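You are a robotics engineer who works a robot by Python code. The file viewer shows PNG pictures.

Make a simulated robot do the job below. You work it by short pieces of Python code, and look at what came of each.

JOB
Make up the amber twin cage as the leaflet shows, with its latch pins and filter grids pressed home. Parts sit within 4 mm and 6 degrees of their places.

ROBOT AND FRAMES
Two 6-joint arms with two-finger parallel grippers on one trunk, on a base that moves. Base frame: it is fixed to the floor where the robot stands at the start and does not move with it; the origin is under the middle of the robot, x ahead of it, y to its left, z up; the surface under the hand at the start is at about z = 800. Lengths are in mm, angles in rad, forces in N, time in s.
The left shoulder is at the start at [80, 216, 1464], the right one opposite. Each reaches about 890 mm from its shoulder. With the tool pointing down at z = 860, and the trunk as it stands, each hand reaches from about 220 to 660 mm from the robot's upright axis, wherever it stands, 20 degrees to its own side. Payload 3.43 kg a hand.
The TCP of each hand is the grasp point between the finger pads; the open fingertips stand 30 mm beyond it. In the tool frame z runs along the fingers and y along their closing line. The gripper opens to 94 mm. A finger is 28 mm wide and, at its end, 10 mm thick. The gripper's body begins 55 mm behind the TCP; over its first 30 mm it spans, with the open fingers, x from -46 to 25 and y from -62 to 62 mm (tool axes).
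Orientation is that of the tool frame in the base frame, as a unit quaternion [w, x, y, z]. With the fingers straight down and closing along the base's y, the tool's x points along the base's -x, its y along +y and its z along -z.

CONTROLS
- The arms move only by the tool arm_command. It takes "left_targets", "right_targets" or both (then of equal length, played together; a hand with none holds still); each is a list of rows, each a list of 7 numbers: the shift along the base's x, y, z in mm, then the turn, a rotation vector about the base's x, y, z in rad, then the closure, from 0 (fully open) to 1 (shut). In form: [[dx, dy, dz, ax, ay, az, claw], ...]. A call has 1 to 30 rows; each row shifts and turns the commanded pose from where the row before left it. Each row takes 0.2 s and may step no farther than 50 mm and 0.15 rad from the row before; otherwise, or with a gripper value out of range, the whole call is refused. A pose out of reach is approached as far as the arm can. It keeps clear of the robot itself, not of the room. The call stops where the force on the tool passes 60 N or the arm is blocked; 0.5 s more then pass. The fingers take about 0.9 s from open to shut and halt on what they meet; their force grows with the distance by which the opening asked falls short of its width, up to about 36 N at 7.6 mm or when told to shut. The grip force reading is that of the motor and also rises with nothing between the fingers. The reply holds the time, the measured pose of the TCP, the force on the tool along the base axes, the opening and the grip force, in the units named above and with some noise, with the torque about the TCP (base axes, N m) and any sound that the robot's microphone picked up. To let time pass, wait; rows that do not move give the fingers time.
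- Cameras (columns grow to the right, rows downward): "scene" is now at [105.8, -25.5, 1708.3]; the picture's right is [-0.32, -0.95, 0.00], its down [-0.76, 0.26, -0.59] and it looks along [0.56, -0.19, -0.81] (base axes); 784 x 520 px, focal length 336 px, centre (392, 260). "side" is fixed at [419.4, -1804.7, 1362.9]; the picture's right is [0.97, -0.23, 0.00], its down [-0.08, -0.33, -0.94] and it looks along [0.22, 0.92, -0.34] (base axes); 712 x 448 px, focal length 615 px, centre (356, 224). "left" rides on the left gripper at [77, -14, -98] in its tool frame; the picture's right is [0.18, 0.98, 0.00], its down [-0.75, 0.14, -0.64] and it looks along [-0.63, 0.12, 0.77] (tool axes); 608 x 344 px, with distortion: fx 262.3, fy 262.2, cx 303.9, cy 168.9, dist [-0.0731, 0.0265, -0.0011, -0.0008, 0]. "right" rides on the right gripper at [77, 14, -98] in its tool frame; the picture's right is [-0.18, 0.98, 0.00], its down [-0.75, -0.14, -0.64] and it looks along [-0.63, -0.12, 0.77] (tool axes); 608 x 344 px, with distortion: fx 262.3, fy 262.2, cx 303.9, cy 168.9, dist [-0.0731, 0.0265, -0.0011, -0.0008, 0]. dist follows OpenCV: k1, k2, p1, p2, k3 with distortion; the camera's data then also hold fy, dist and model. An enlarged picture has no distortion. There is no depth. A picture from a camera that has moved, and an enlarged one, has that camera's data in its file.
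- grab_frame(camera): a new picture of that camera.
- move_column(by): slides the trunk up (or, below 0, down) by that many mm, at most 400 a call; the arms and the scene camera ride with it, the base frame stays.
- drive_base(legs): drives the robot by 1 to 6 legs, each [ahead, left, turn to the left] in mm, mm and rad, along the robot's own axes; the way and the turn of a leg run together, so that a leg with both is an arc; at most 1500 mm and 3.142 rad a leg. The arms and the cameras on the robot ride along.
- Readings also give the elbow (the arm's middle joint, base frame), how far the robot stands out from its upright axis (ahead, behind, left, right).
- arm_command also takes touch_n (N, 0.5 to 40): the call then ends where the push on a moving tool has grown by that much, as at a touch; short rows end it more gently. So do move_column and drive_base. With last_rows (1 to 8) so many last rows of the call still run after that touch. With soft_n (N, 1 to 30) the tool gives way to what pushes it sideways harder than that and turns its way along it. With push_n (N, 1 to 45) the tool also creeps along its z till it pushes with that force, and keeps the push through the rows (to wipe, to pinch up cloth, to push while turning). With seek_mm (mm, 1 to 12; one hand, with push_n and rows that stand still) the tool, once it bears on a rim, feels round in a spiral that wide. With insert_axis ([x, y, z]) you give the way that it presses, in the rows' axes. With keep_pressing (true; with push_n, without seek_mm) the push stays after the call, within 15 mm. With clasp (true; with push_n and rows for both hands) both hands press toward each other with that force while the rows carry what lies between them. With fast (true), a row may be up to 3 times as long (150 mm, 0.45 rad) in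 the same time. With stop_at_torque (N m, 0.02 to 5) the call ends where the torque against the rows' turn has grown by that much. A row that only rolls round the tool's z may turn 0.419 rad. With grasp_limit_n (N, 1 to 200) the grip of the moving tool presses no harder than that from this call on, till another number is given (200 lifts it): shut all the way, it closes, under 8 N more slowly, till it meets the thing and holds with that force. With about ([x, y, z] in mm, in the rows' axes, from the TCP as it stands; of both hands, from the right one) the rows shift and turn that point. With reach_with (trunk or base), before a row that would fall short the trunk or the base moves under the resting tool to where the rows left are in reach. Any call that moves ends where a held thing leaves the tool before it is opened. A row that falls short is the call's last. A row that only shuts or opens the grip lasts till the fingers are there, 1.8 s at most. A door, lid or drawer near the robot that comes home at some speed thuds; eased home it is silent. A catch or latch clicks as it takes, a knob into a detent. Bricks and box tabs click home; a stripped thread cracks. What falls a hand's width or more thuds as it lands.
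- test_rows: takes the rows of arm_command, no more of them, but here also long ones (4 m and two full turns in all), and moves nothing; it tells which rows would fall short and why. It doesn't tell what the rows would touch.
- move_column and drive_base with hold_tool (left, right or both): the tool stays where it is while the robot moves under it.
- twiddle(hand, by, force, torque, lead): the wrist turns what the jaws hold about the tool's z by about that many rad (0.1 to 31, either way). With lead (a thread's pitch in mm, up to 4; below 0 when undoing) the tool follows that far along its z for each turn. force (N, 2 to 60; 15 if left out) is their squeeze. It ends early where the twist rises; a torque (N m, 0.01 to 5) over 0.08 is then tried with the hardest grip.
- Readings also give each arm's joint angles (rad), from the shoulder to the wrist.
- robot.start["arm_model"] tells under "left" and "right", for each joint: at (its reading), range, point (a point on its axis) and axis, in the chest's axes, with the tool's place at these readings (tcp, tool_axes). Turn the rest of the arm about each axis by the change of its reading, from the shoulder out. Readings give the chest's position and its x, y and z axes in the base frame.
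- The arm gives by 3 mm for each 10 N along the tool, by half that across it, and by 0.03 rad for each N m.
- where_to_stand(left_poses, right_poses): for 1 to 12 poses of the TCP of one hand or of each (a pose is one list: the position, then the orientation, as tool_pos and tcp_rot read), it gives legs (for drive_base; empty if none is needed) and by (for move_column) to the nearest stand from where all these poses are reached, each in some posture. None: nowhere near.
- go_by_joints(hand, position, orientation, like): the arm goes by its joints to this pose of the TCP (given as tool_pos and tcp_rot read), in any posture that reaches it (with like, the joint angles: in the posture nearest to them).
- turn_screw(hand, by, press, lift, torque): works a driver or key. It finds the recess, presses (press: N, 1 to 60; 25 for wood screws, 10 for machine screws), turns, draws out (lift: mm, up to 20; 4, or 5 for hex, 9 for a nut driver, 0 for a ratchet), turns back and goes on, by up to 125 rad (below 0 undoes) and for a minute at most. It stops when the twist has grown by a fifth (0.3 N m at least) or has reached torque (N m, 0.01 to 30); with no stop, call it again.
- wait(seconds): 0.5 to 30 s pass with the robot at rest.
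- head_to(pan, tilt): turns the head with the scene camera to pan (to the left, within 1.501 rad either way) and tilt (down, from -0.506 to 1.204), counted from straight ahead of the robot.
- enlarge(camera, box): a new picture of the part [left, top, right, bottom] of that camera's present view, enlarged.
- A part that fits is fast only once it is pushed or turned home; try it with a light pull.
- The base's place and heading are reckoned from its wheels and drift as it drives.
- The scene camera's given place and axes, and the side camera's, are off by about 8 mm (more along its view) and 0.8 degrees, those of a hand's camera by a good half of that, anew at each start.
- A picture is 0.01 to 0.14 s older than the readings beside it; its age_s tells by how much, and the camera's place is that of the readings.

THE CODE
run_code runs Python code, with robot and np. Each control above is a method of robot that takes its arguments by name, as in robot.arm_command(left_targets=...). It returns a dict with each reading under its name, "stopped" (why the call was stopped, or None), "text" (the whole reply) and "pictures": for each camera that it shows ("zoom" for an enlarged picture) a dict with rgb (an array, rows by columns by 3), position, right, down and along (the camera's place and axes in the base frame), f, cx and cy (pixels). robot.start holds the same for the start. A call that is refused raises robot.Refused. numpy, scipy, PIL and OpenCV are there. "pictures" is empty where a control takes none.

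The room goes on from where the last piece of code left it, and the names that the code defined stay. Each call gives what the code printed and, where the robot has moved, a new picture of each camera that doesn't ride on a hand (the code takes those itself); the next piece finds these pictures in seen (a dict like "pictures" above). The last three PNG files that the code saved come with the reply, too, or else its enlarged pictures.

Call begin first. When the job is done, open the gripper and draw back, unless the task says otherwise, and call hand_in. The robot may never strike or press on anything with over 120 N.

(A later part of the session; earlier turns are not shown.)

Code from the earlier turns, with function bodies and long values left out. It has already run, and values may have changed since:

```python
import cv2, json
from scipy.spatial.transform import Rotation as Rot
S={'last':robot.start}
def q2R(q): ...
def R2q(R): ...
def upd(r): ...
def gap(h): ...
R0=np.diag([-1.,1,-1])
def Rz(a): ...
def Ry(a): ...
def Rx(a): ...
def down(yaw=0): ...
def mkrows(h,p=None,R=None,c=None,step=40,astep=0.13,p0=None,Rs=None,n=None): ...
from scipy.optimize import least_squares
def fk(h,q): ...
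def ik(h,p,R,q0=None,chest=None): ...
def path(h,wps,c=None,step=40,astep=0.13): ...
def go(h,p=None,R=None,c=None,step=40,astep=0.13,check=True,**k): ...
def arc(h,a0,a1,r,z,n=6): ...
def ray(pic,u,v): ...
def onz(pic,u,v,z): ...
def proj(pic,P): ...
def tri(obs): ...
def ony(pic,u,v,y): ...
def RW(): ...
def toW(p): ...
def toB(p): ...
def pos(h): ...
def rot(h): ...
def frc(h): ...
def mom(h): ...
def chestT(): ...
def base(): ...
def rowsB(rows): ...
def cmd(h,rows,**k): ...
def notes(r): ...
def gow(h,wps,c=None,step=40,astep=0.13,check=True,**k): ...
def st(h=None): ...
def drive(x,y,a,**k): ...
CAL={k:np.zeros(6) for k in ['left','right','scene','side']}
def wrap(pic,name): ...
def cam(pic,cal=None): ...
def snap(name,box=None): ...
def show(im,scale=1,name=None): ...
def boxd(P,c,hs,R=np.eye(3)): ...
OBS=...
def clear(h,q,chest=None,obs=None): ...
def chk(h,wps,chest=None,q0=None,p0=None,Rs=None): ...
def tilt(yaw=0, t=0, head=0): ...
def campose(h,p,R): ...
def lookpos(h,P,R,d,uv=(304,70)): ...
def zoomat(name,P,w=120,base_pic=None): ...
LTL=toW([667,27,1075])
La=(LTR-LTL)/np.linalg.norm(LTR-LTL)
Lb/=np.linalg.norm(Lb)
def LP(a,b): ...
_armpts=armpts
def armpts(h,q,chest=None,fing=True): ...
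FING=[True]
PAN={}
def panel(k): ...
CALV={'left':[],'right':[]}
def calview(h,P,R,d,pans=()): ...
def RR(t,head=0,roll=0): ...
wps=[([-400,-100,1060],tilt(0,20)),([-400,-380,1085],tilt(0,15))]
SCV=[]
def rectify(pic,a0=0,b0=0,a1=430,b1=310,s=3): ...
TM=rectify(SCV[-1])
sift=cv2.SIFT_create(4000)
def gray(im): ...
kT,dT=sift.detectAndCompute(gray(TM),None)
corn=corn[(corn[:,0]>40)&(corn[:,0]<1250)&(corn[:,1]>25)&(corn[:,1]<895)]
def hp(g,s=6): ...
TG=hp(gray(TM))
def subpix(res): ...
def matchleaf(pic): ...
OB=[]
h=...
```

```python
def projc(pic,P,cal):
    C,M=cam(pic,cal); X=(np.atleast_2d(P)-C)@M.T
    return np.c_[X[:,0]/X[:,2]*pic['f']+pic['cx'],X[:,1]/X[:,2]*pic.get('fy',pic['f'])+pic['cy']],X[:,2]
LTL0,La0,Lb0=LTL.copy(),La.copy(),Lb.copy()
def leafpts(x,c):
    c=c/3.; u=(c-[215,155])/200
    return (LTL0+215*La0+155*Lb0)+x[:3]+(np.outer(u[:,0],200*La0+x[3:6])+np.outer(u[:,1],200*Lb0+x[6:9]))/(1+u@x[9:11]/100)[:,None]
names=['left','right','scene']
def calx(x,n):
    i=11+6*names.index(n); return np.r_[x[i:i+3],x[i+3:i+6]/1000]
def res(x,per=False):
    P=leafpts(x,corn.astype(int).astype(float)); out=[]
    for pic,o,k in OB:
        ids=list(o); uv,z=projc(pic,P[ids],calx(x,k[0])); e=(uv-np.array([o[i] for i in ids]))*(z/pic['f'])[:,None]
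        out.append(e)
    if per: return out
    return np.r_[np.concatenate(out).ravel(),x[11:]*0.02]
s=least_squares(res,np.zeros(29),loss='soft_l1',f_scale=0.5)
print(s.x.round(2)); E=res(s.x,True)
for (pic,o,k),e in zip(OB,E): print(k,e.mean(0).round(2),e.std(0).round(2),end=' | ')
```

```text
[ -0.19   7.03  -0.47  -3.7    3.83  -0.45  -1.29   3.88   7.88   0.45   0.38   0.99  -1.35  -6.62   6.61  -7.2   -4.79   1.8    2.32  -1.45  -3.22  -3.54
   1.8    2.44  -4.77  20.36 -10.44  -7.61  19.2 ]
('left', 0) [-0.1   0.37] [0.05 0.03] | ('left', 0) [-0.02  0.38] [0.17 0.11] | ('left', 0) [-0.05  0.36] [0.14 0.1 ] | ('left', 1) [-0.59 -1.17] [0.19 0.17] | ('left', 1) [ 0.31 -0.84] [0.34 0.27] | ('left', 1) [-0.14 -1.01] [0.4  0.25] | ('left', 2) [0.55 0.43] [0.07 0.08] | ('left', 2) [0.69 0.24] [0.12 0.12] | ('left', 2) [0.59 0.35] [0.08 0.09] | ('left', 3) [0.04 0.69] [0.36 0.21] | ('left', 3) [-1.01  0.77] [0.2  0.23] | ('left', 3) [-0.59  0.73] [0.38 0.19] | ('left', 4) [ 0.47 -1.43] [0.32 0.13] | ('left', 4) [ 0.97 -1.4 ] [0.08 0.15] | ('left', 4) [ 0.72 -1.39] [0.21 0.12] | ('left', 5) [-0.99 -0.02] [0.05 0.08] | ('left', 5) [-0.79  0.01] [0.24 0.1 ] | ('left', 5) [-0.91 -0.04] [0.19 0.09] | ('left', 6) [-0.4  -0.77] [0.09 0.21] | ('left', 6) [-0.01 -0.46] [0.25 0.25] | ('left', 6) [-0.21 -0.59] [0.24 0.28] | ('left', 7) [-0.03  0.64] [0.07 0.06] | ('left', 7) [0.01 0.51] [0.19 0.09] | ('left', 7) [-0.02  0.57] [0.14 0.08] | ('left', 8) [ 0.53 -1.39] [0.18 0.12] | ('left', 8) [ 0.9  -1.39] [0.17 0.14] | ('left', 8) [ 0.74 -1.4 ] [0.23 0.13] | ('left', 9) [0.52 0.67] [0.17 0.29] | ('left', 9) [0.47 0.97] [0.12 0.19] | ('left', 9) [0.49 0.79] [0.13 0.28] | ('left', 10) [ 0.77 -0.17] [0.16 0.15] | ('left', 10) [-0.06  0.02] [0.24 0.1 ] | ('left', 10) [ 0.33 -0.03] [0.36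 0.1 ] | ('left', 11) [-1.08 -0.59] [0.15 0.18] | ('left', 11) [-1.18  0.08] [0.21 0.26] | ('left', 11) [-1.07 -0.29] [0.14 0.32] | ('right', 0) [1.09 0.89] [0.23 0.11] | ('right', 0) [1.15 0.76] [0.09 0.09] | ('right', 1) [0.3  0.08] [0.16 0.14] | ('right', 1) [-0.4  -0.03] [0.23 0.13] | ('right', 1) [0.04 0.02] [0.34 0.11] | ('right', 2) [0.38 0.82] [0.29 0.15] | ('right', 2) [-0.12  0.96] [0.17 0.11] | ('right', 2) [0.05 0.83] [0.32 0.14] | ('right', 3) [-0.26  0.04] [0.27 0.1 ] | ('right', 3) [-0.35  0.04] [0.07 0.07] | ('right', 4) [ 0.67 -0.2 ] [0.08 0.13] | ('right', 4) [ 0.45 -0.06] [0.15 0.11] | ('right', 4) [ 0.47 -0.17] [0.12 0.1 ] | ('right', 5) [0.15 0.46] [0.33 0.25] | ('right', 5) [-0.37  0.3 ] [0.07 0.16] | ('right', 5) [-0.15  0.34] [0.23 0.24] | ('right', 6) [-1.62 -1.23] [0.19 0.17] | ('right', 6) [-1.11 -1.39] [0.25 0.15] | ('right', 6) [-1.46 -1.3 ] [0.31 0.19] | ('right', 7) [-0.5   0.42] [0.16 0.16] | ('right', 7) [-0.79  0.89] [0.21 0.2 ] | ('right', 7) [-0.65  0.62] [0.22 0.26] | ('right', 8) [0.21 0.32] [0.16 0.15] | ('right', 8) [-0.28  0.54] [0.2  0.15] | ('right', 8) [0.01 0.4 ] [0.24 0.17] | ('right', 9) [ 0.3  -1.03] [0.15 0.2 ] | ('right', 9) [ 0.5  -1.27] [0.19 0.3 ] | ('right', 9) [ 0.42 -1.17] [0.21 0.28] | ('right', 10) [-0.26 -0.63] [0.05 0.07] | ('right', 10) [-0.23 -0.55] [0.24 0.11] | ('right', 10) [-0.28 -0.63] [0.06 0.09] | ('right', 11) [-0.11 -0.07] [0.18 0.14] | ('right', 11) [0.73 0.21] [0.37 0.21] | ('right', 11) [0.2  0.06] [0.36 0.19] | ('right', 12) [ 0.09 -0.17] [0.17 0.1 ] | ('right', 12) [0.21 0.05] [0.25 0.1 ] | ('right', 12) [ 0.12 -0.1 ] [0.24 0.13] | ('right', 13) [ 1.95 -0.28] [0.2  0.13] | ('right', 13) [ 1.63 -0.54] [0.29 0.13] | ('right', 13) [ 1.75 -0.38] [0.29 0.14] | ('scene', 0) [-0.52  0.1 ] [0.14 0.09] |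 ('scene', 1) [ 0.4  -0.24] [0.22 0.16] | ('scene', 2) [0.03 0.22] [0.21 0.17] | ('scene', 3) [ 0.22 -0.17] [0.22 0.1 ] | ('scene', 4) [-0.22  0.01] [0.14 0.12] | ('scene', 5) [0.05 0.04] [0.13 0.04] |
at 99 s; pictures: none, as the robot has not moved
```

```python
for v in CALV['left'][:2]:
    for p in v: print(p['position'],p['along'],p['right'],p['tp'])
for i in range(6):
    upd(robot.wait(seconds=0.5)); p=snap('left'); print(p['position'],p['along'],p['right'],p['tp'],S['last']['left_joint angles'],S['last']['chest position'],S['last']['robot x, y, heading'])
```

```text
[ 372.2 -139.9 1124.6] [ 0.9814 -0.1199 -0.1502] [ 0.1015  0.987  -0.1245] [ 494.  -155.8 1101.9]
[ 372.2 -139.9 1124.6] [ 0.9814 -0.1199 -0.1502] [ 0.1015  0.987  -0.1245] [ 494.  -155.8 1101.9]
[ 372.2 -139.9 1124.6] [ 0.9814 -0.1199 -0.1502] [ 0.1015  0.987  -0.1245] [ 494.  -155.8 1101.9]
[ 372.2 -139.9 1124.6] [ 0.9814 -0.1199 -0.1502] [ 0.1015  0.987  -0.1245] [ 494.  -155.8 1101.9]
[ 372.4 -225.3 1120.2] [ 0.9834 -0.1086 -0.1455] [ 0.0921  0.9889 -0.1163] [ 492.7 -239.1 1098. ]
[ 372.4 -225.3 1120.2] [ 0.9834 -0.1086 -0.1455] [ 0.0921  0.9889 -0.1163] [ 492.7 -239.1 1098. ]
[ 372.4 -225.3 1120.2] [ 0.9834 -0.1086 -0.1455] [ 0.0921  0.9889 -0.1163] [ 492.7 -239.1 1098. ]
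[ 372.4 -225.3 1120.2] [ 0.9834 -0.1086 -0.1455] [ 0.0921  0.9889 -0.1163] [ 492.7 -239.1 1098. ]
[ 428.4  320.5 1154.2] [ 0.8145 -0.0712 -0.5758] [ 0.0542  0.9974 -0.0469] [ 527.5  310.9 1079.6] [0.876, 0.01, 0.0, 2.1, 0.213, -1.929, -0.777] [80.2, -64.7, 1508.2] [78.1, -64.1, -0.237]
[ 428.4  320.5 1154.2] [ 0.8145 -0.0712 -0.5758] [ 0.0541  0.9974 -0.0469] [ 527.6  310.9 1079.6] [0.876, 0.01, 0.0, 2.1, 0.213, -1.929, -0.777] [80.2, -64.7, 1508.2] [78.1, -64.1, -0.237]
[ 428.4  320.5 1154.2] [ 0.8145 -0.0712 -0.5758] [ 0.0541  0.9974 -0.0469] [ 527.6  310.9 1079.6] [0.876, 0.01, 0.0, 2.1, 0.213, -1.929, -0.777] [80.2, -64.7, 1508.2] [78.1, -64.1, -0.237]
[ 428.4  320.5 1154.2] [ 0.8145 -0.0712 -0.5758] [ 0.0541  0.9974 -0.0469] [ 527.6  310.9 1079.6] [0.876, 0.01, 0.0, 2.1, 0.213, -1.929, -0.777] [80.2, -64.7, 1508.2] [78.1, -64.1, -0.237]
[ 428.4  320.5 1154.2] [ 0.8145 -0.0713 -0.5758] [ 0.0542  0.9974 -0.0469] [ 527.6  310.9 1079.6] [0.876, 0.01, 0.0, 2.1, 0.213, -1.929, -0.777] [80.2, -64.7, 1508.2] [78.1, -64.1, -0.237]
[ 428.4  320.5 1154.2] [ 0.8145 -0.0712 -0.5758] [ 0.0542  0.9974 -0.0469] [ 527.6  310.9 1079.6] [0.876, 0.01, 0.0, 2.1, 0.213, -1.929, -0.777] [80.2, -64.7, 1508.2] [78.1, -64.1, -0.237]
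at 102 s; pictures: scene, side
```

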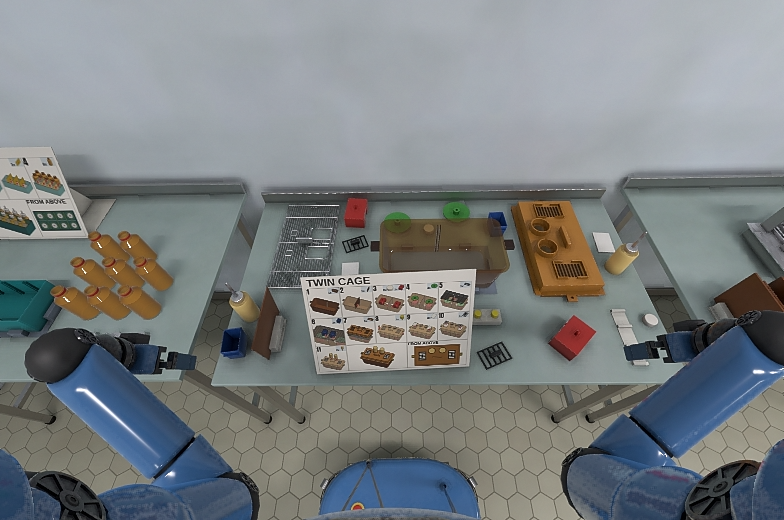

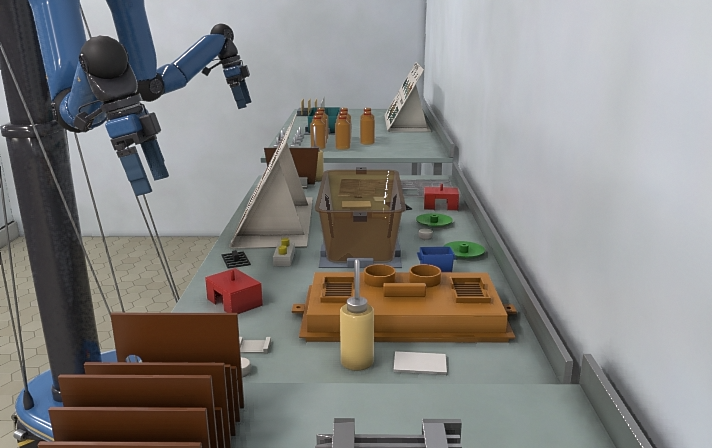

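```python
VQ={}
for h in ['left','right']:
    q=[-0.7,-0.13,0,2,-0.1,-1.7,0.7] if h=='left' else [0,-0.3,0,2.3,0,-1.6,0]
    prev=None
    for j,v in enumerate(CALV[h]):
        p=toW(v[0]['tp']); R=RW().T@v[0]['tR']; q,e=ik(h,p,R,q)
        if prev is None: sg=np.zeros(7)
        else:
            pp=p+(prev[0]-p)*0.1; Rp=Rot.from_rotvec(0.1*Rot.from_matrix(prev[1]@R.T).as_rotvec()).as_matrix()@R
            q2,_=ik(h,pp,Rp,q); sg=np.tanh((q-q2)/0.002)
        c,Rc=chestT(); _,_,pts=fk(h,q)
        ax=[]
        for i in range(7):
            qq=q.copy(); qq[i]+=1e-4; ax.append(Rc@Rot.from_matrix(fk(h,qq)[1]@fk(h,q)[1].T).as_rotvec()/1e-4)
        VQ[(h,j)]=(q,sg,np.array([c+Rc@x for x in pts]),np.array(ax)); prev=(p,R)
JI=[0,1,3,4,5,6]
def res2(x,mode,per=False):
    P=leafpts(x,corn.astype(int).astype(float)); out=[]
    for pic,o,k in OB:
        ids=list(o); Pp=P[ids]; n=names.index(k[0])
        if k[0]!='scene':
            q,sg,pts,ax=VQ[k]; dq=(x[32+6*n:38+6*n]*mode[1]+x[44+6*n:50+6*n]*sg[JI]*mode[2])/1000
            for d,i in zip(dq,JI): Pp=Pp-d*np.cross(ax[i],Pp-pts[i])
        uv,z=projc(pic,Pp,calx(x,k[0])); c=np.array([pic['cx'],pic['cy']]); uv=c+(uv-c)*(1+mode[0]*x[29+n]/1000)
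        out.append((uv-np.array([o[i] for i in ids]))*(z/pic['f'])[:,None])
    if per: return out
    return np.r_[np.concatenate(out).ravel(),x[11:29]*0.1,x[29:]*0.3]
for mode in [(1,0,0),(0,1,0),(0,0,1),(0,1,1)]:
    s2=least_squares(res2,np.r_[s.x,np.zeros(27)],args=(mode,),max_nfev=6)
    E=res2(s2.x,mode,True); print(mode,'rms',np.concatenate(E).std().round(3)); print(s2.x[11:29].round(1),s2.x[29:32].round(1),s2.x[32:44].round(1),s2.x[44:].round(1))
```

```text
(1, 0, 0) rms 0.63
[  0.8  -1.9  -5.2   4.5  -7.2  -4.1   1.6   2.2  -0.7  -3.9  -3.2   2.4   2.3  -4.8  17.1 -10.6  -7.4  19.2] [-7.4 -5.2  3.9] [0. 0. 0. 0. 0. 0. 0. 0. 0. 0. 0. 0.] [0. 0. 0. 0. 0. 0. 0. 0. 0. 0. 0. 0.]
(0, 1, 0) rms 0.534
[ 0.5 -1.9 -6.7  5.3 -4.9 -5.4  2.2  1.8 -1.8 -2.8 -1.  -6.2  2.5 -4.9 19.9 -9.4 -7.3 19.5] [ 0. -0. -0.] [ 3.1  2.7  1.3  4.1 -3.2 -7.1  2.2 -2.6  3.  -0.8  5.1  7.1] [0. 0. 0. 0. 0. 0. 0. 0. 0. 0. 0. 0.]
(0, 0, 1) rms 0.485
[  0.6  -1.4  -6.8   7.7  -6.9  -3.3   1.7   1.9  -1.7  -3.3  -3.5   3.4   3.   -4.4  20.5 -10.5  -8.2  19.4] [ 0. -0. -0.] [-0. -0.  0. -0.  0.  0. -0. -0. -0.  0. -0.  0.] [-0.1 -2.5  0.9 -1.  -5.1  1.7  0.6  0.4  0.4  0.6  1.1  0.1]
(0, 1, 1) rms 0.439
[ 0.9 -2.  -6.4  6.7 -8.4 -1.8  2.1  1.7 -1.7 -2.6 -1.5 -3.6  3.  -4.7 20.1 -9.6 -8.1 19.5] [-0. -0.  0.] [ 2.1  2.4  1.   2.2 -3.3 -1.2  1.9 -1.5  0.8 -0.5  4.9  6.1] [ 0.3 -2.1  0.7 -0.5 -4.4  1.5  0.3  0.4  0.4  0.5  0.8  0.3]
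at 102 s; pictures: none, as the robot has not moved
```

```python
for n in names: CAL[n]=calx(s.x,n)
XL=s.x.copy(); LEAF3=leafpts(XL,corn.astype(int).astype(float))
# true leaflet frame
o=leafpts(XL,np.array([[645.,465]]))[0]; a=leafpts(XL,np.array([[55.,380],[1283,372]])); La=(a[1]-a[0])/np.linalg.norm(a[1]-a[0])
U,Sv,Vt=np.linalg.svd(LEAF3-LEAF3.mean(0)); Ln=Vt[2]*np.sign(Vt[2][2]); Lb=np.cross(La,Ln); Lb*=-np.sign(Lb[2])
print('La',La,'Lb',Lb,'Ln',Ln); 
cs=leafpts(XL,np.array([[22.,12],[1325,-3],[33,960]])); print(cs)
LTL=cs[0]
def draw(pic,polys,scale=2,col=(255,0,255),im=None,pts=()):
    if im is None: im=cv2.resize(np.ascontiguousarray(pic['rgb']),None,fx=scale,fy=scale,interpolation=cv2.INTER_CUBIC)
    for P in polys:
        P=np.array(P,float); Q=np.vstack([np.linspace(P[i],P[i+1],6) for i in range(len(P)-1)])
        uv=(proj(pic,Q)+0.5)*scale-0.5; cv2.polylines(im,[np.int32(np.clip(uv,-1e4,1e4)*16)],False,col,1,cv2.LINE_AA,4)
    for P in pts:
        u,v=(proj(pic,P)[0]+0.5)*scale-0.5
        if abs(u)<1e4 and abs(v)<1e4: cv2.drawMarker(im,(int(round(u)),int(round(v))),col,cv2.MARKER_CROSS,12,1)
    return im
def toolpose(pic):
    Tt=pic['T']; R=Rz(Tt['yaw']); return R.T@(pic['tp']-Tt['o']),R.T@pic['tR']
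for h in ['left','right']:
    pic=snap(h,[120,60,490,270]); p,R=toolpose(pic); g=gap(h)/2
    polys=[[p+R@np.array(x) for x in [(-14,sg*g,-30),(-14,sg*g,30),(14,sg*g,30),(14,sg*g,-30)]] for sg in(-1,1)]+[[p+R@np.array(x) for x in [(14,sg*g,30),(14,sg*(g+10),30),(14,sg*(g+10),10)]] for sg in(-1,1)]
    show(draw(pic,polys))
```

```text
La [ 0.028596  -0.9995873  0.0027366] Lb [-0.4987923  -0.01664177 -0.86656177] Ln [-0.86624968 -0.02341521  0.49906234]
[[-195.93679779  371.10641734 1066.48834297]
 [-183.26434358  -55.54481809 1068.46681822]
 [-349.25816904  365.79652101  800.11095464]]
at 102 s; pictures: v0006.png, v0007.png
```

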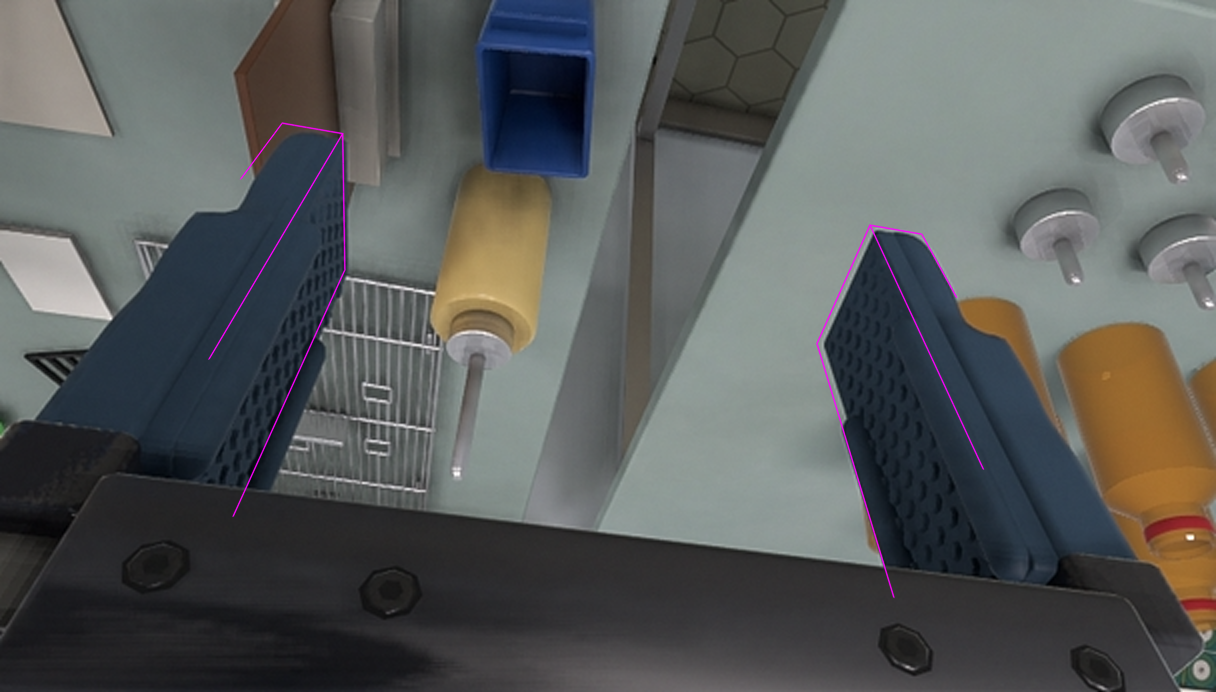

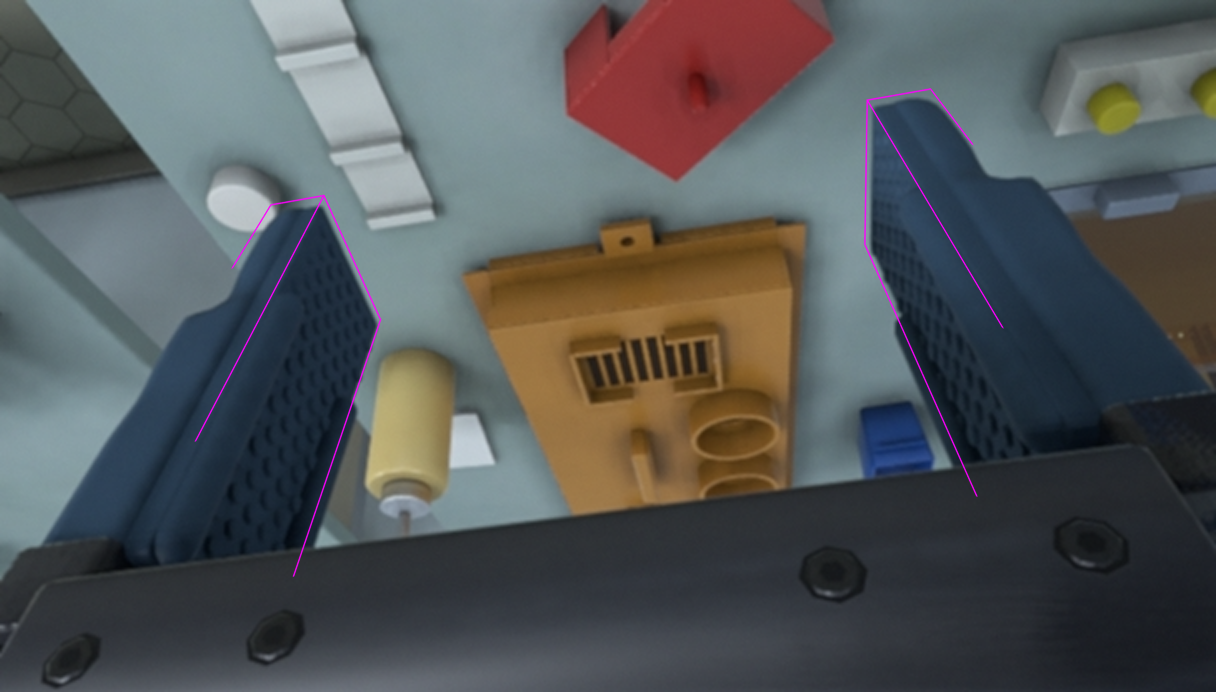

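```python
OBS['leaflet']=(LP(213.5,154),[154,215,2],np.array([Lb,La,np.cross(Lb,La)]).T)
def pbox(k):
    if k<=10: a=8+82*((k-1)%5); b=32+90*((k-1)//5); return (a,b,a+84,b+92)
    return {11:(8,212,92,304),12:(90,212,256,304),13:(254,212,422,304)}[k]
RP={}
for k,l in PAN.items():
    RP[k]=[rectify(p,*pbox(k),s=12 if k<12 else 8) for p in l]
print({k:len(v) for k,v in RP.items()})
show(RP[3][0][250:]); show(RP[4][1][250:]); show(RP[5][0][200:])
```

```text
{3: 3, 2: 2, 4: 4, 5: 2, 9: 2, 10: 2, 8: 2, 6: 1, 7: 1, 1: 1, 11: 1, 12: 2, 13: 1}
at 102 s; pictures: v0008.png, v0009.png, v0010.png
```

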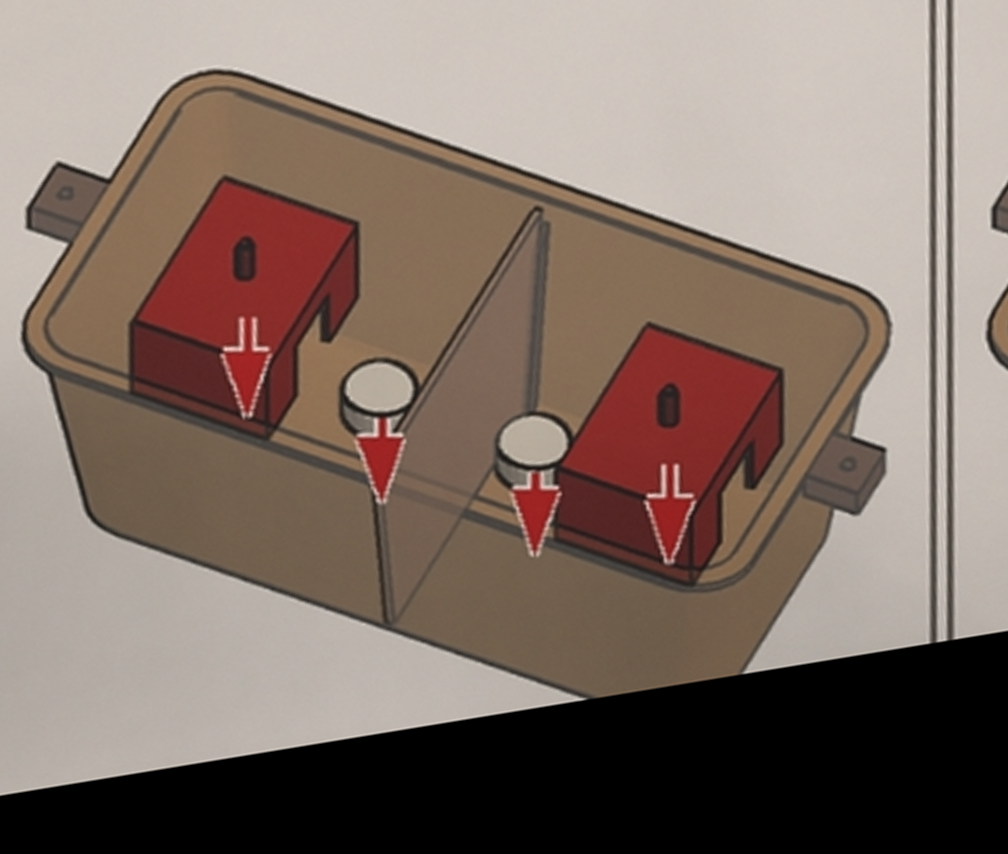

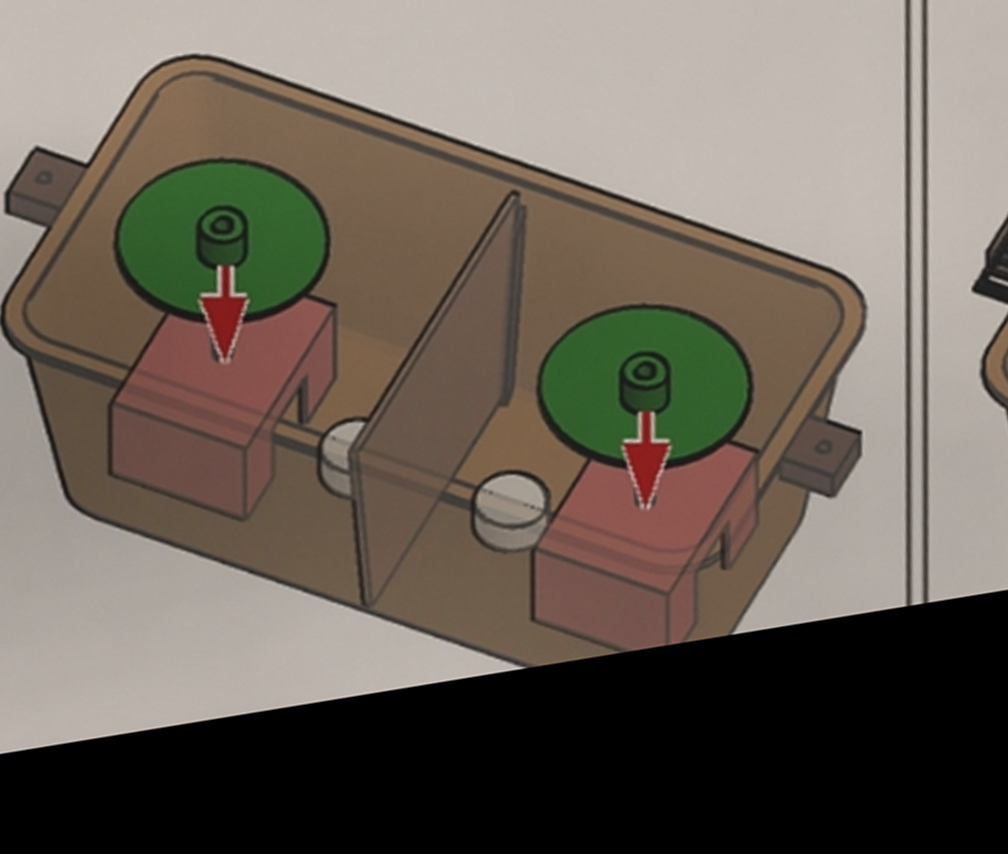

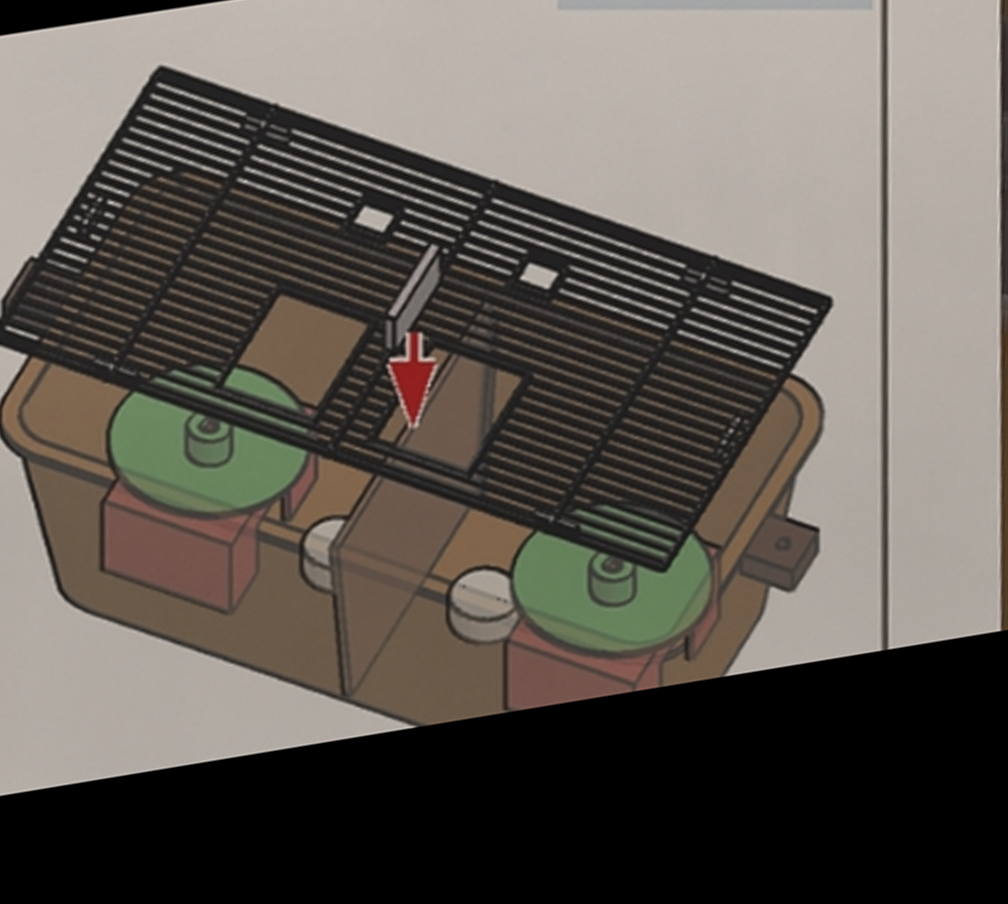

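```python
def rp(k,i,s=10,m=4):
    a0,b0,a1,b1=pbox(k); return rectify(PAN[k][i],a0-m-3,b0-m,a1+m-3,b1+m,s)
show(np.hstack([rp(6,0),rp(7,0)])); show(np.hstack([rp(9,0),rp(10,0)])); show(np.hstack([rp(12,0,8)[:,100:-100],rp(13,0,8)[:,50:-50]]),0.8)
```

```text
at 102 s; pictures: v0011.png, v0012.png, v0013.png
```

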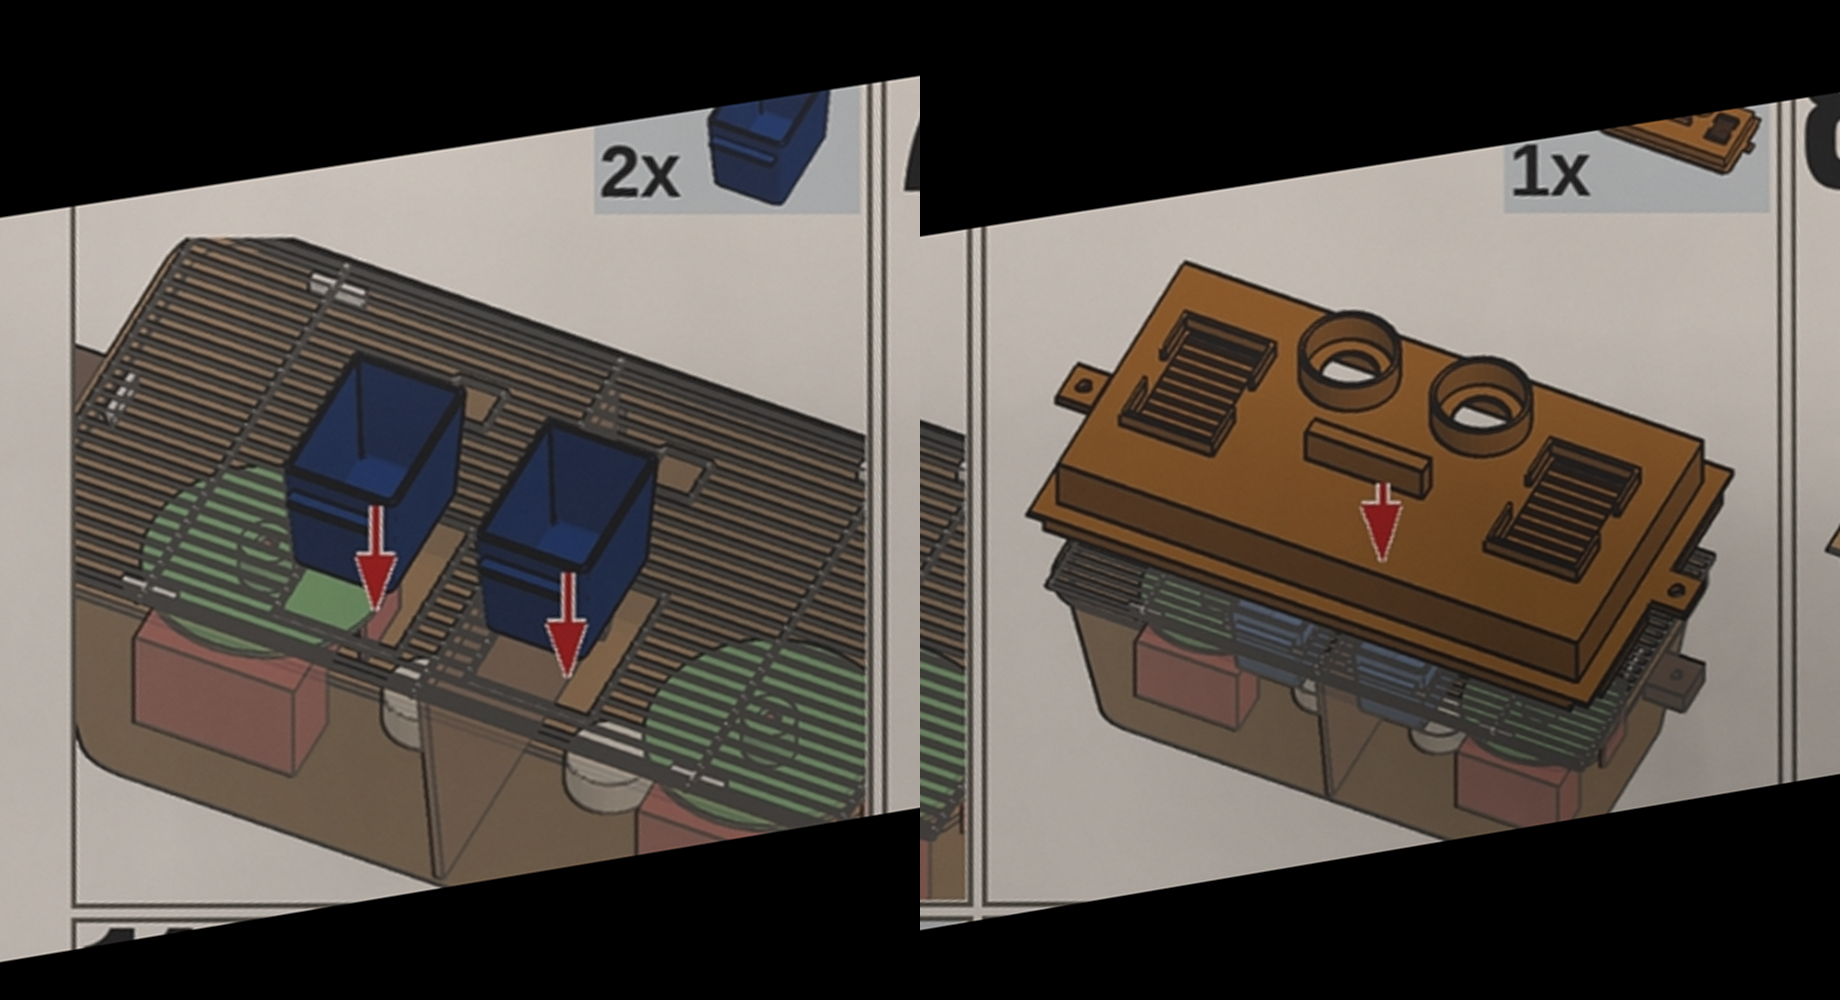

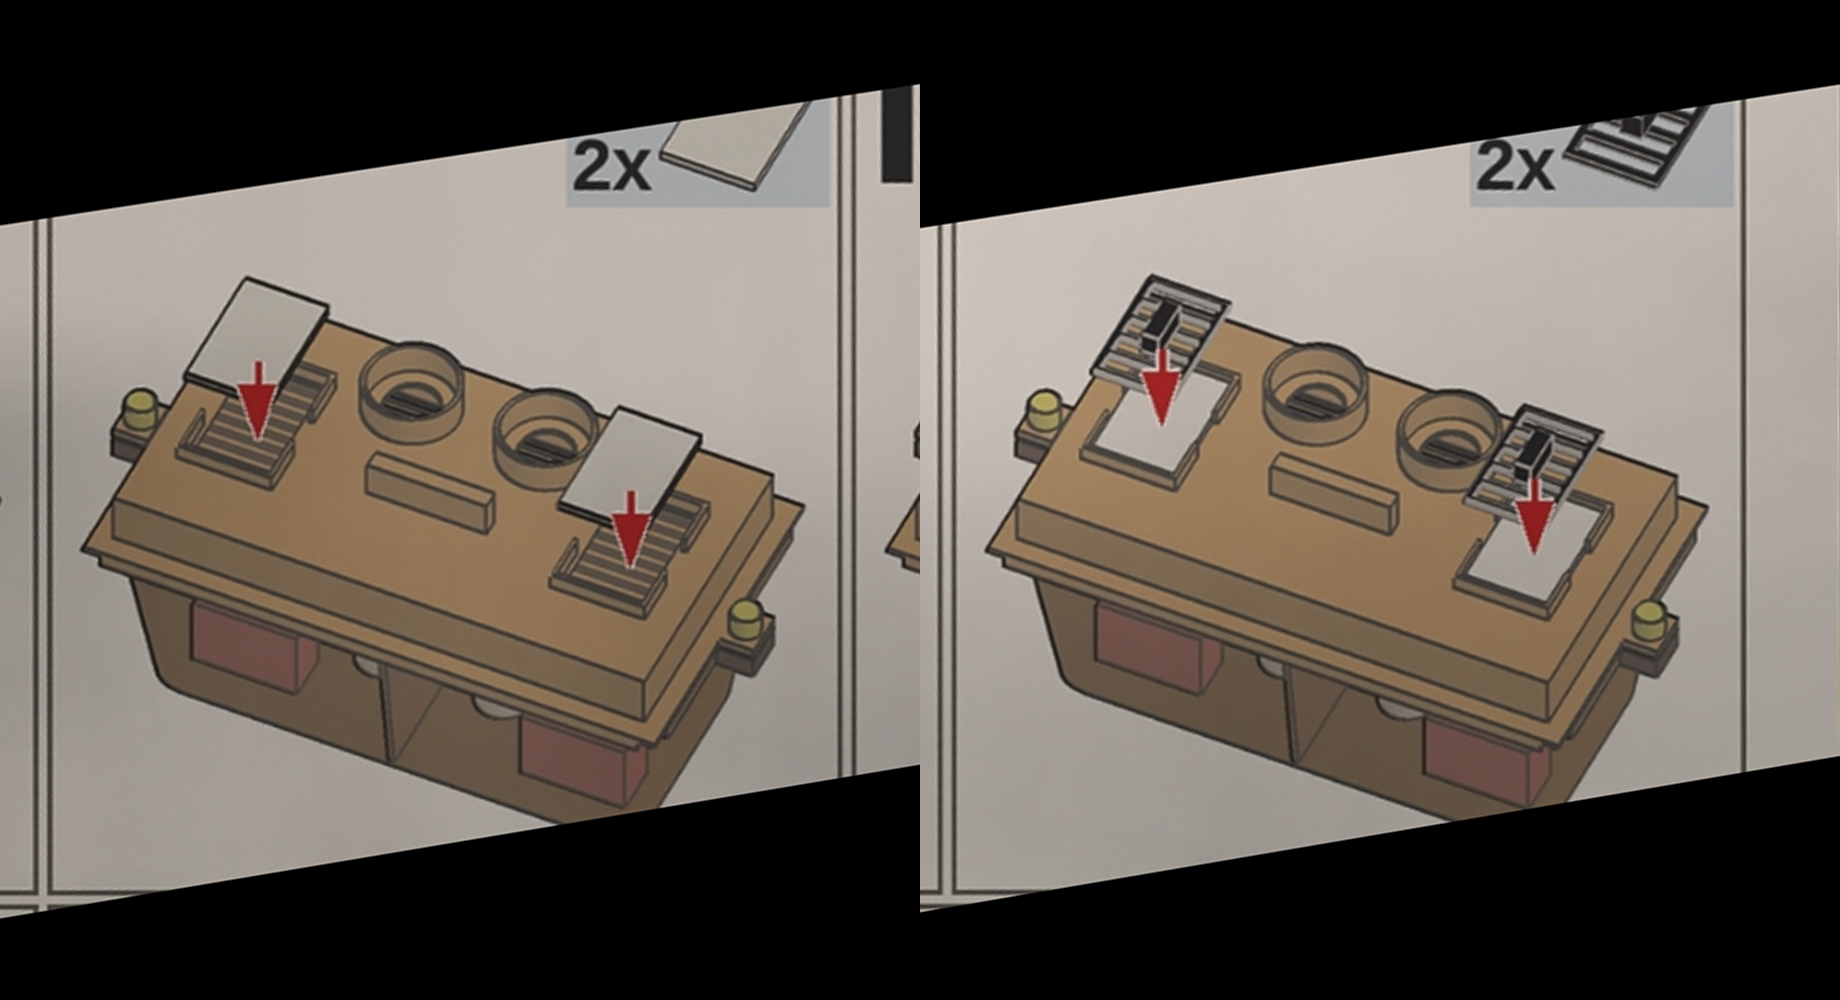

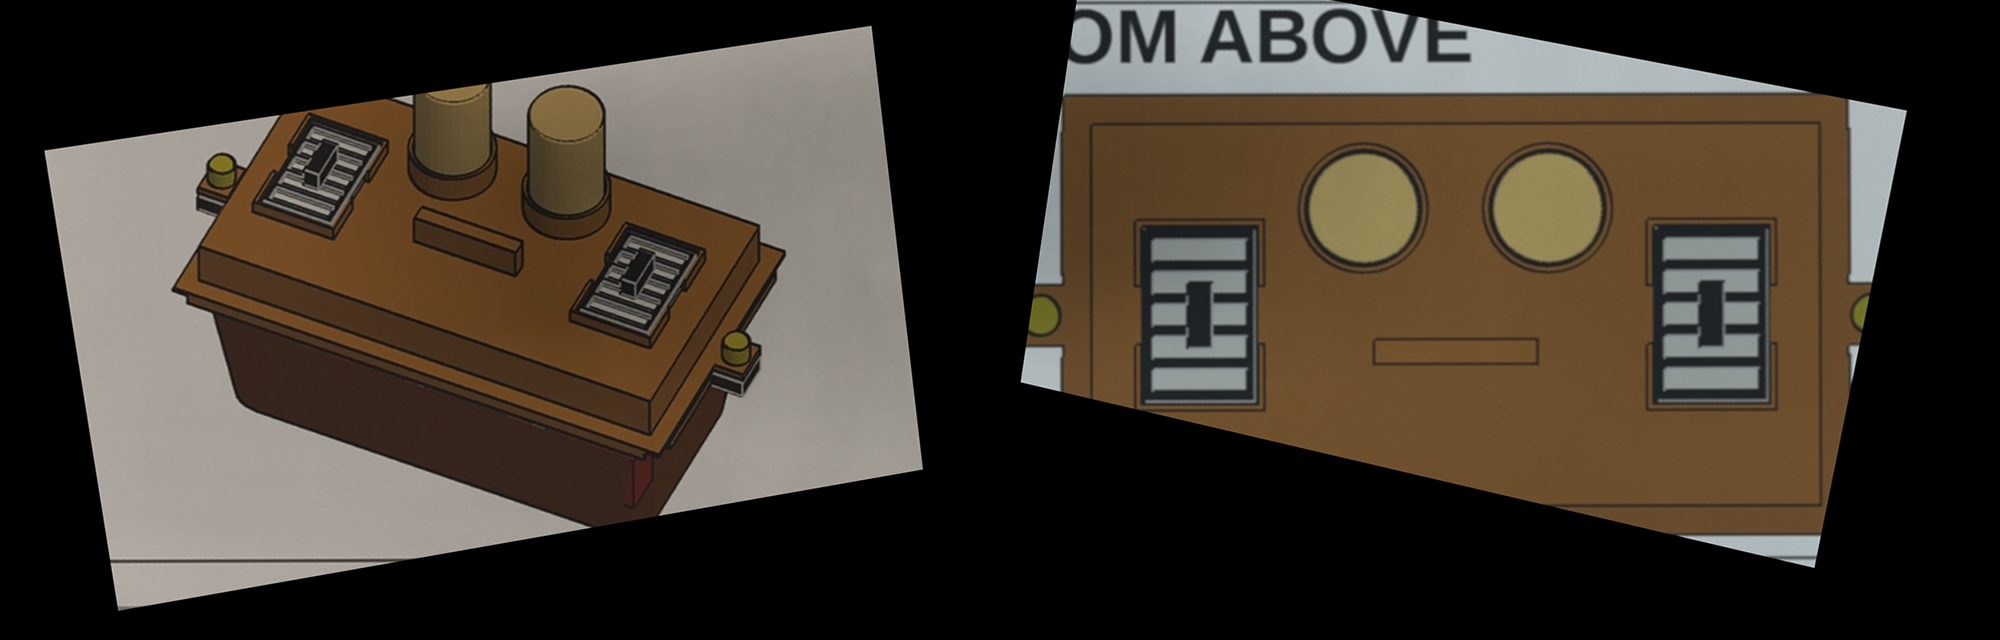

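```python
show(np.hstack([rp(1,0),rp(2,1)])); show(np.hstack([rp(8,1),rp(11,0)]))
```

```text
at 102 s; pictures: v0014.png, v0015.png
```

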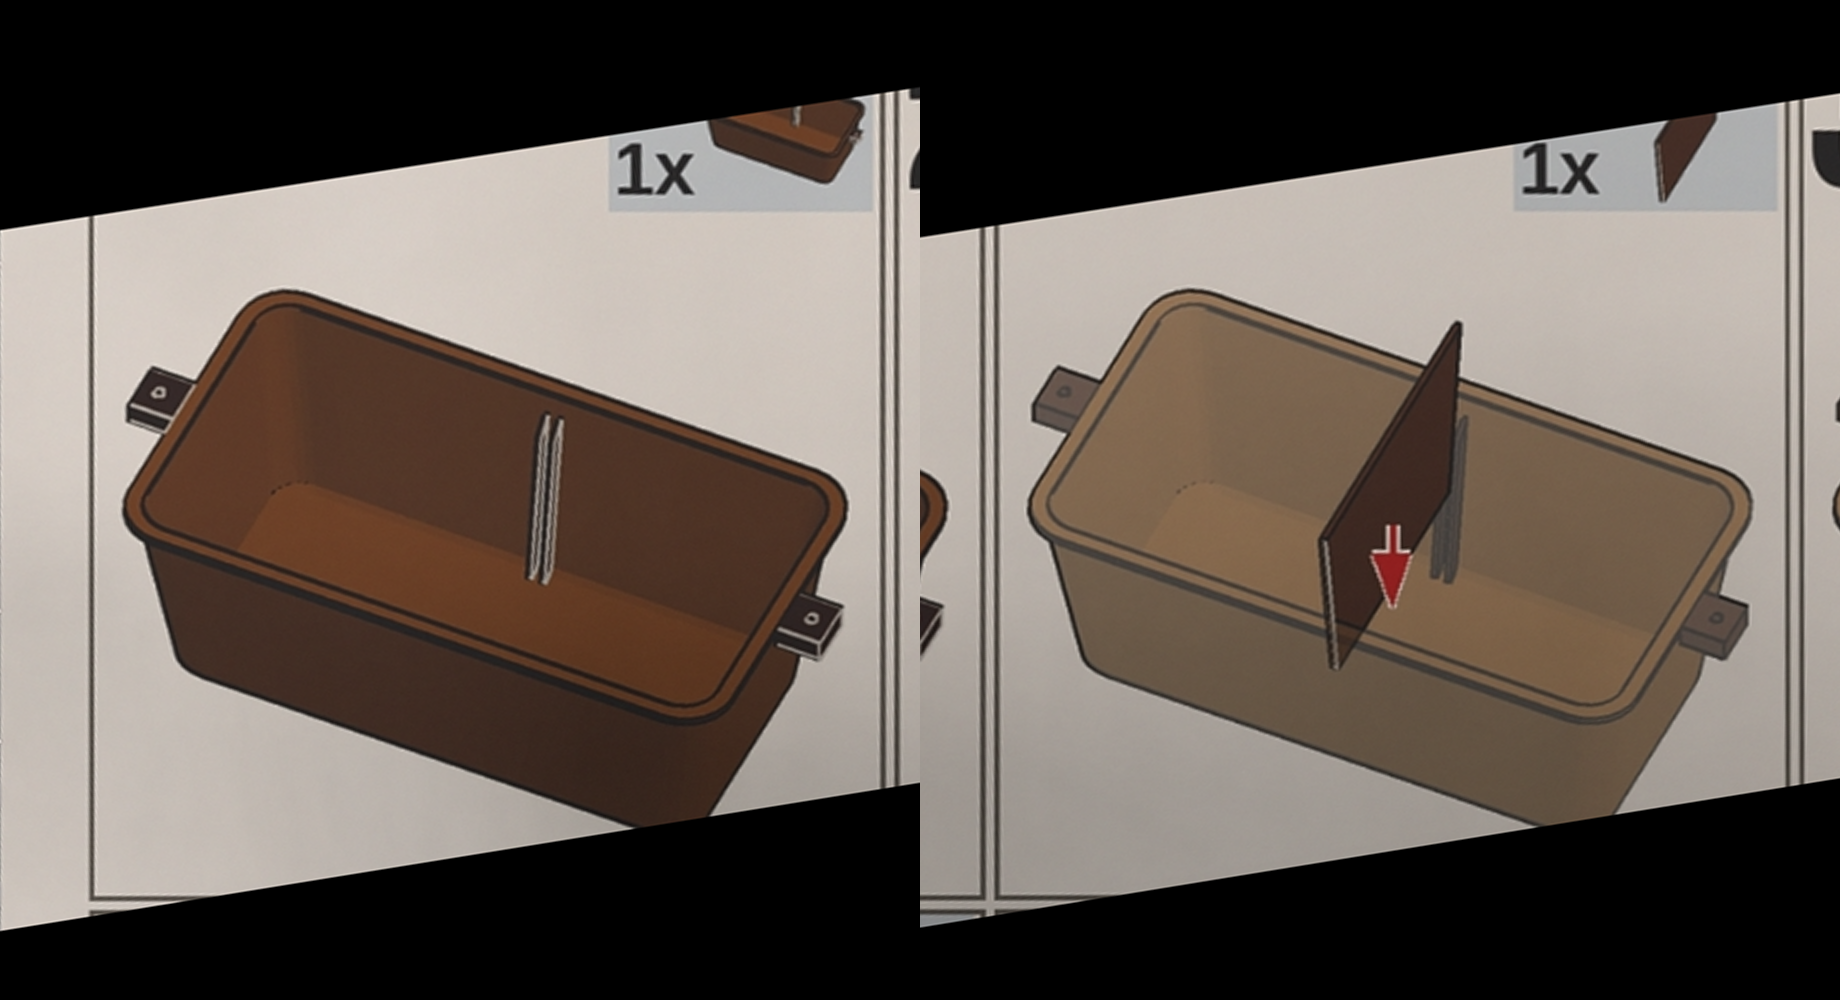

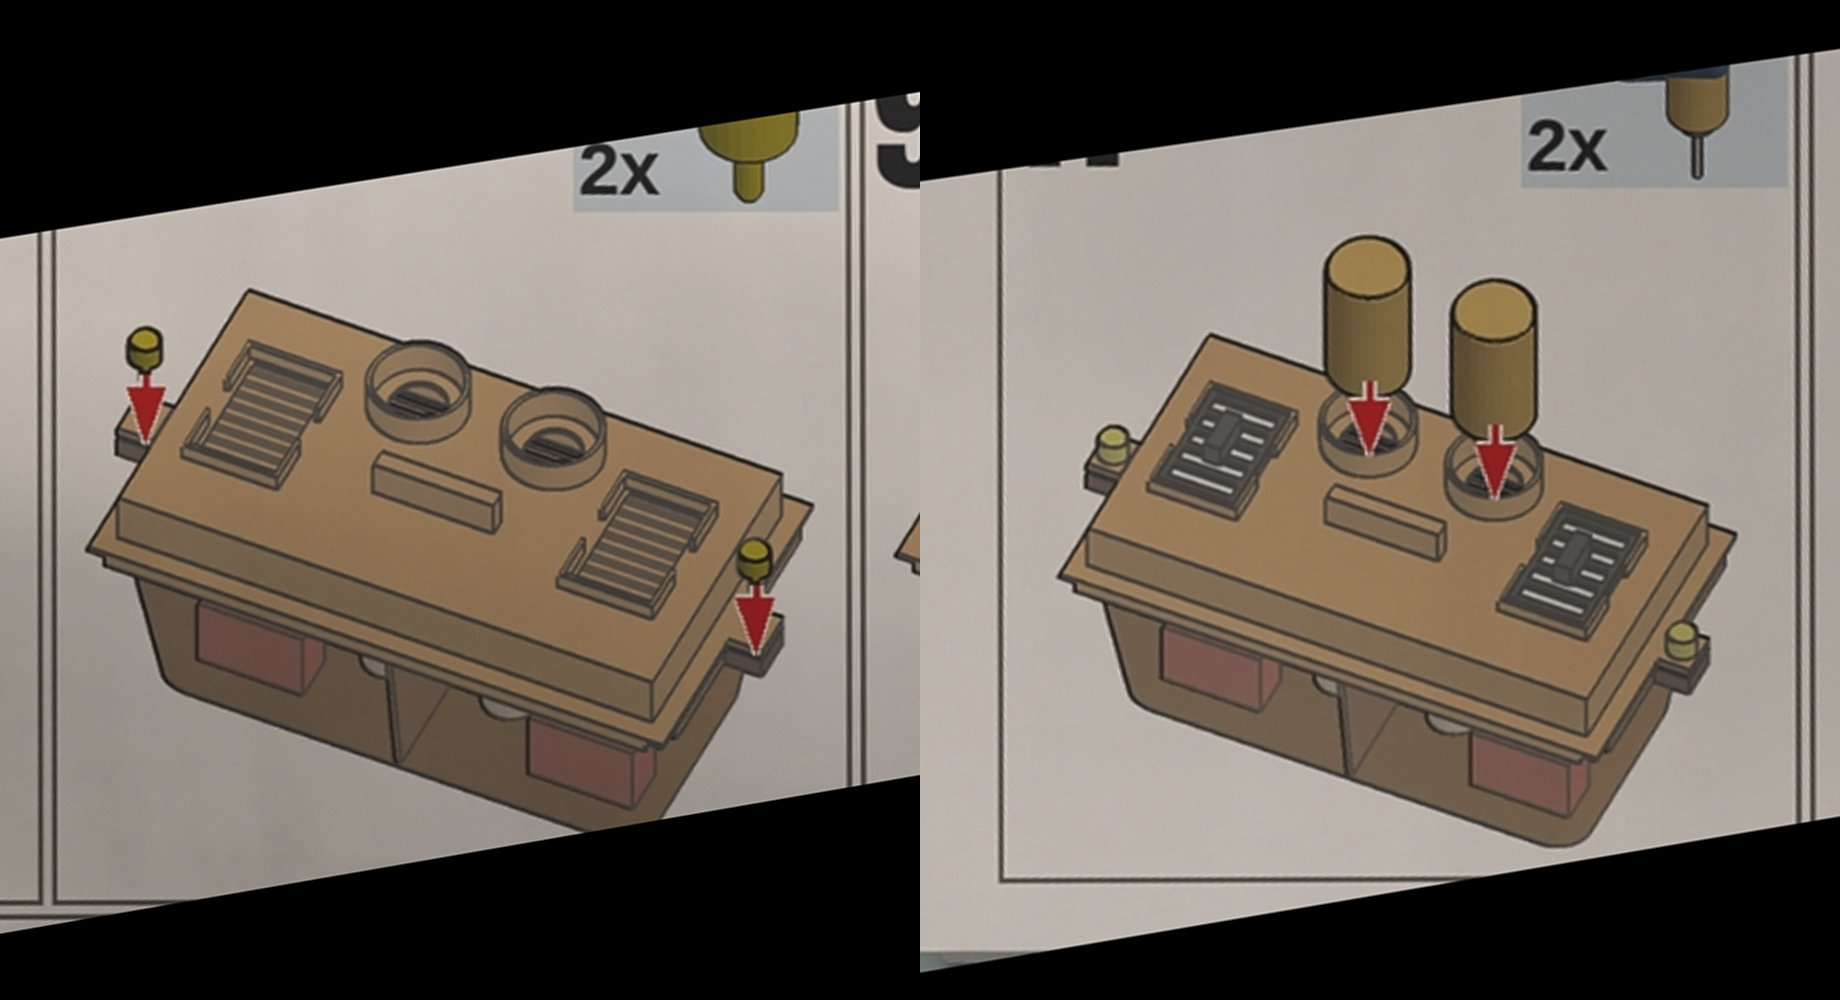

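```python
upd(robot.head_to(pan=0,tilt=1.2))
a=snap('scene',[290,330,510,476]); b=snap('side',[0,0,250,448]); c=snap('scene')
show(a,1.5); show(b,2); show(c,1.5)
print(a['rgb'].shape,b['rgb'].shape)
```

```text
(520, 784, 3) (448, 712, 3)
at 103 s; pictures: scene, side, v0016.png, v0017.png, v0018.png
```

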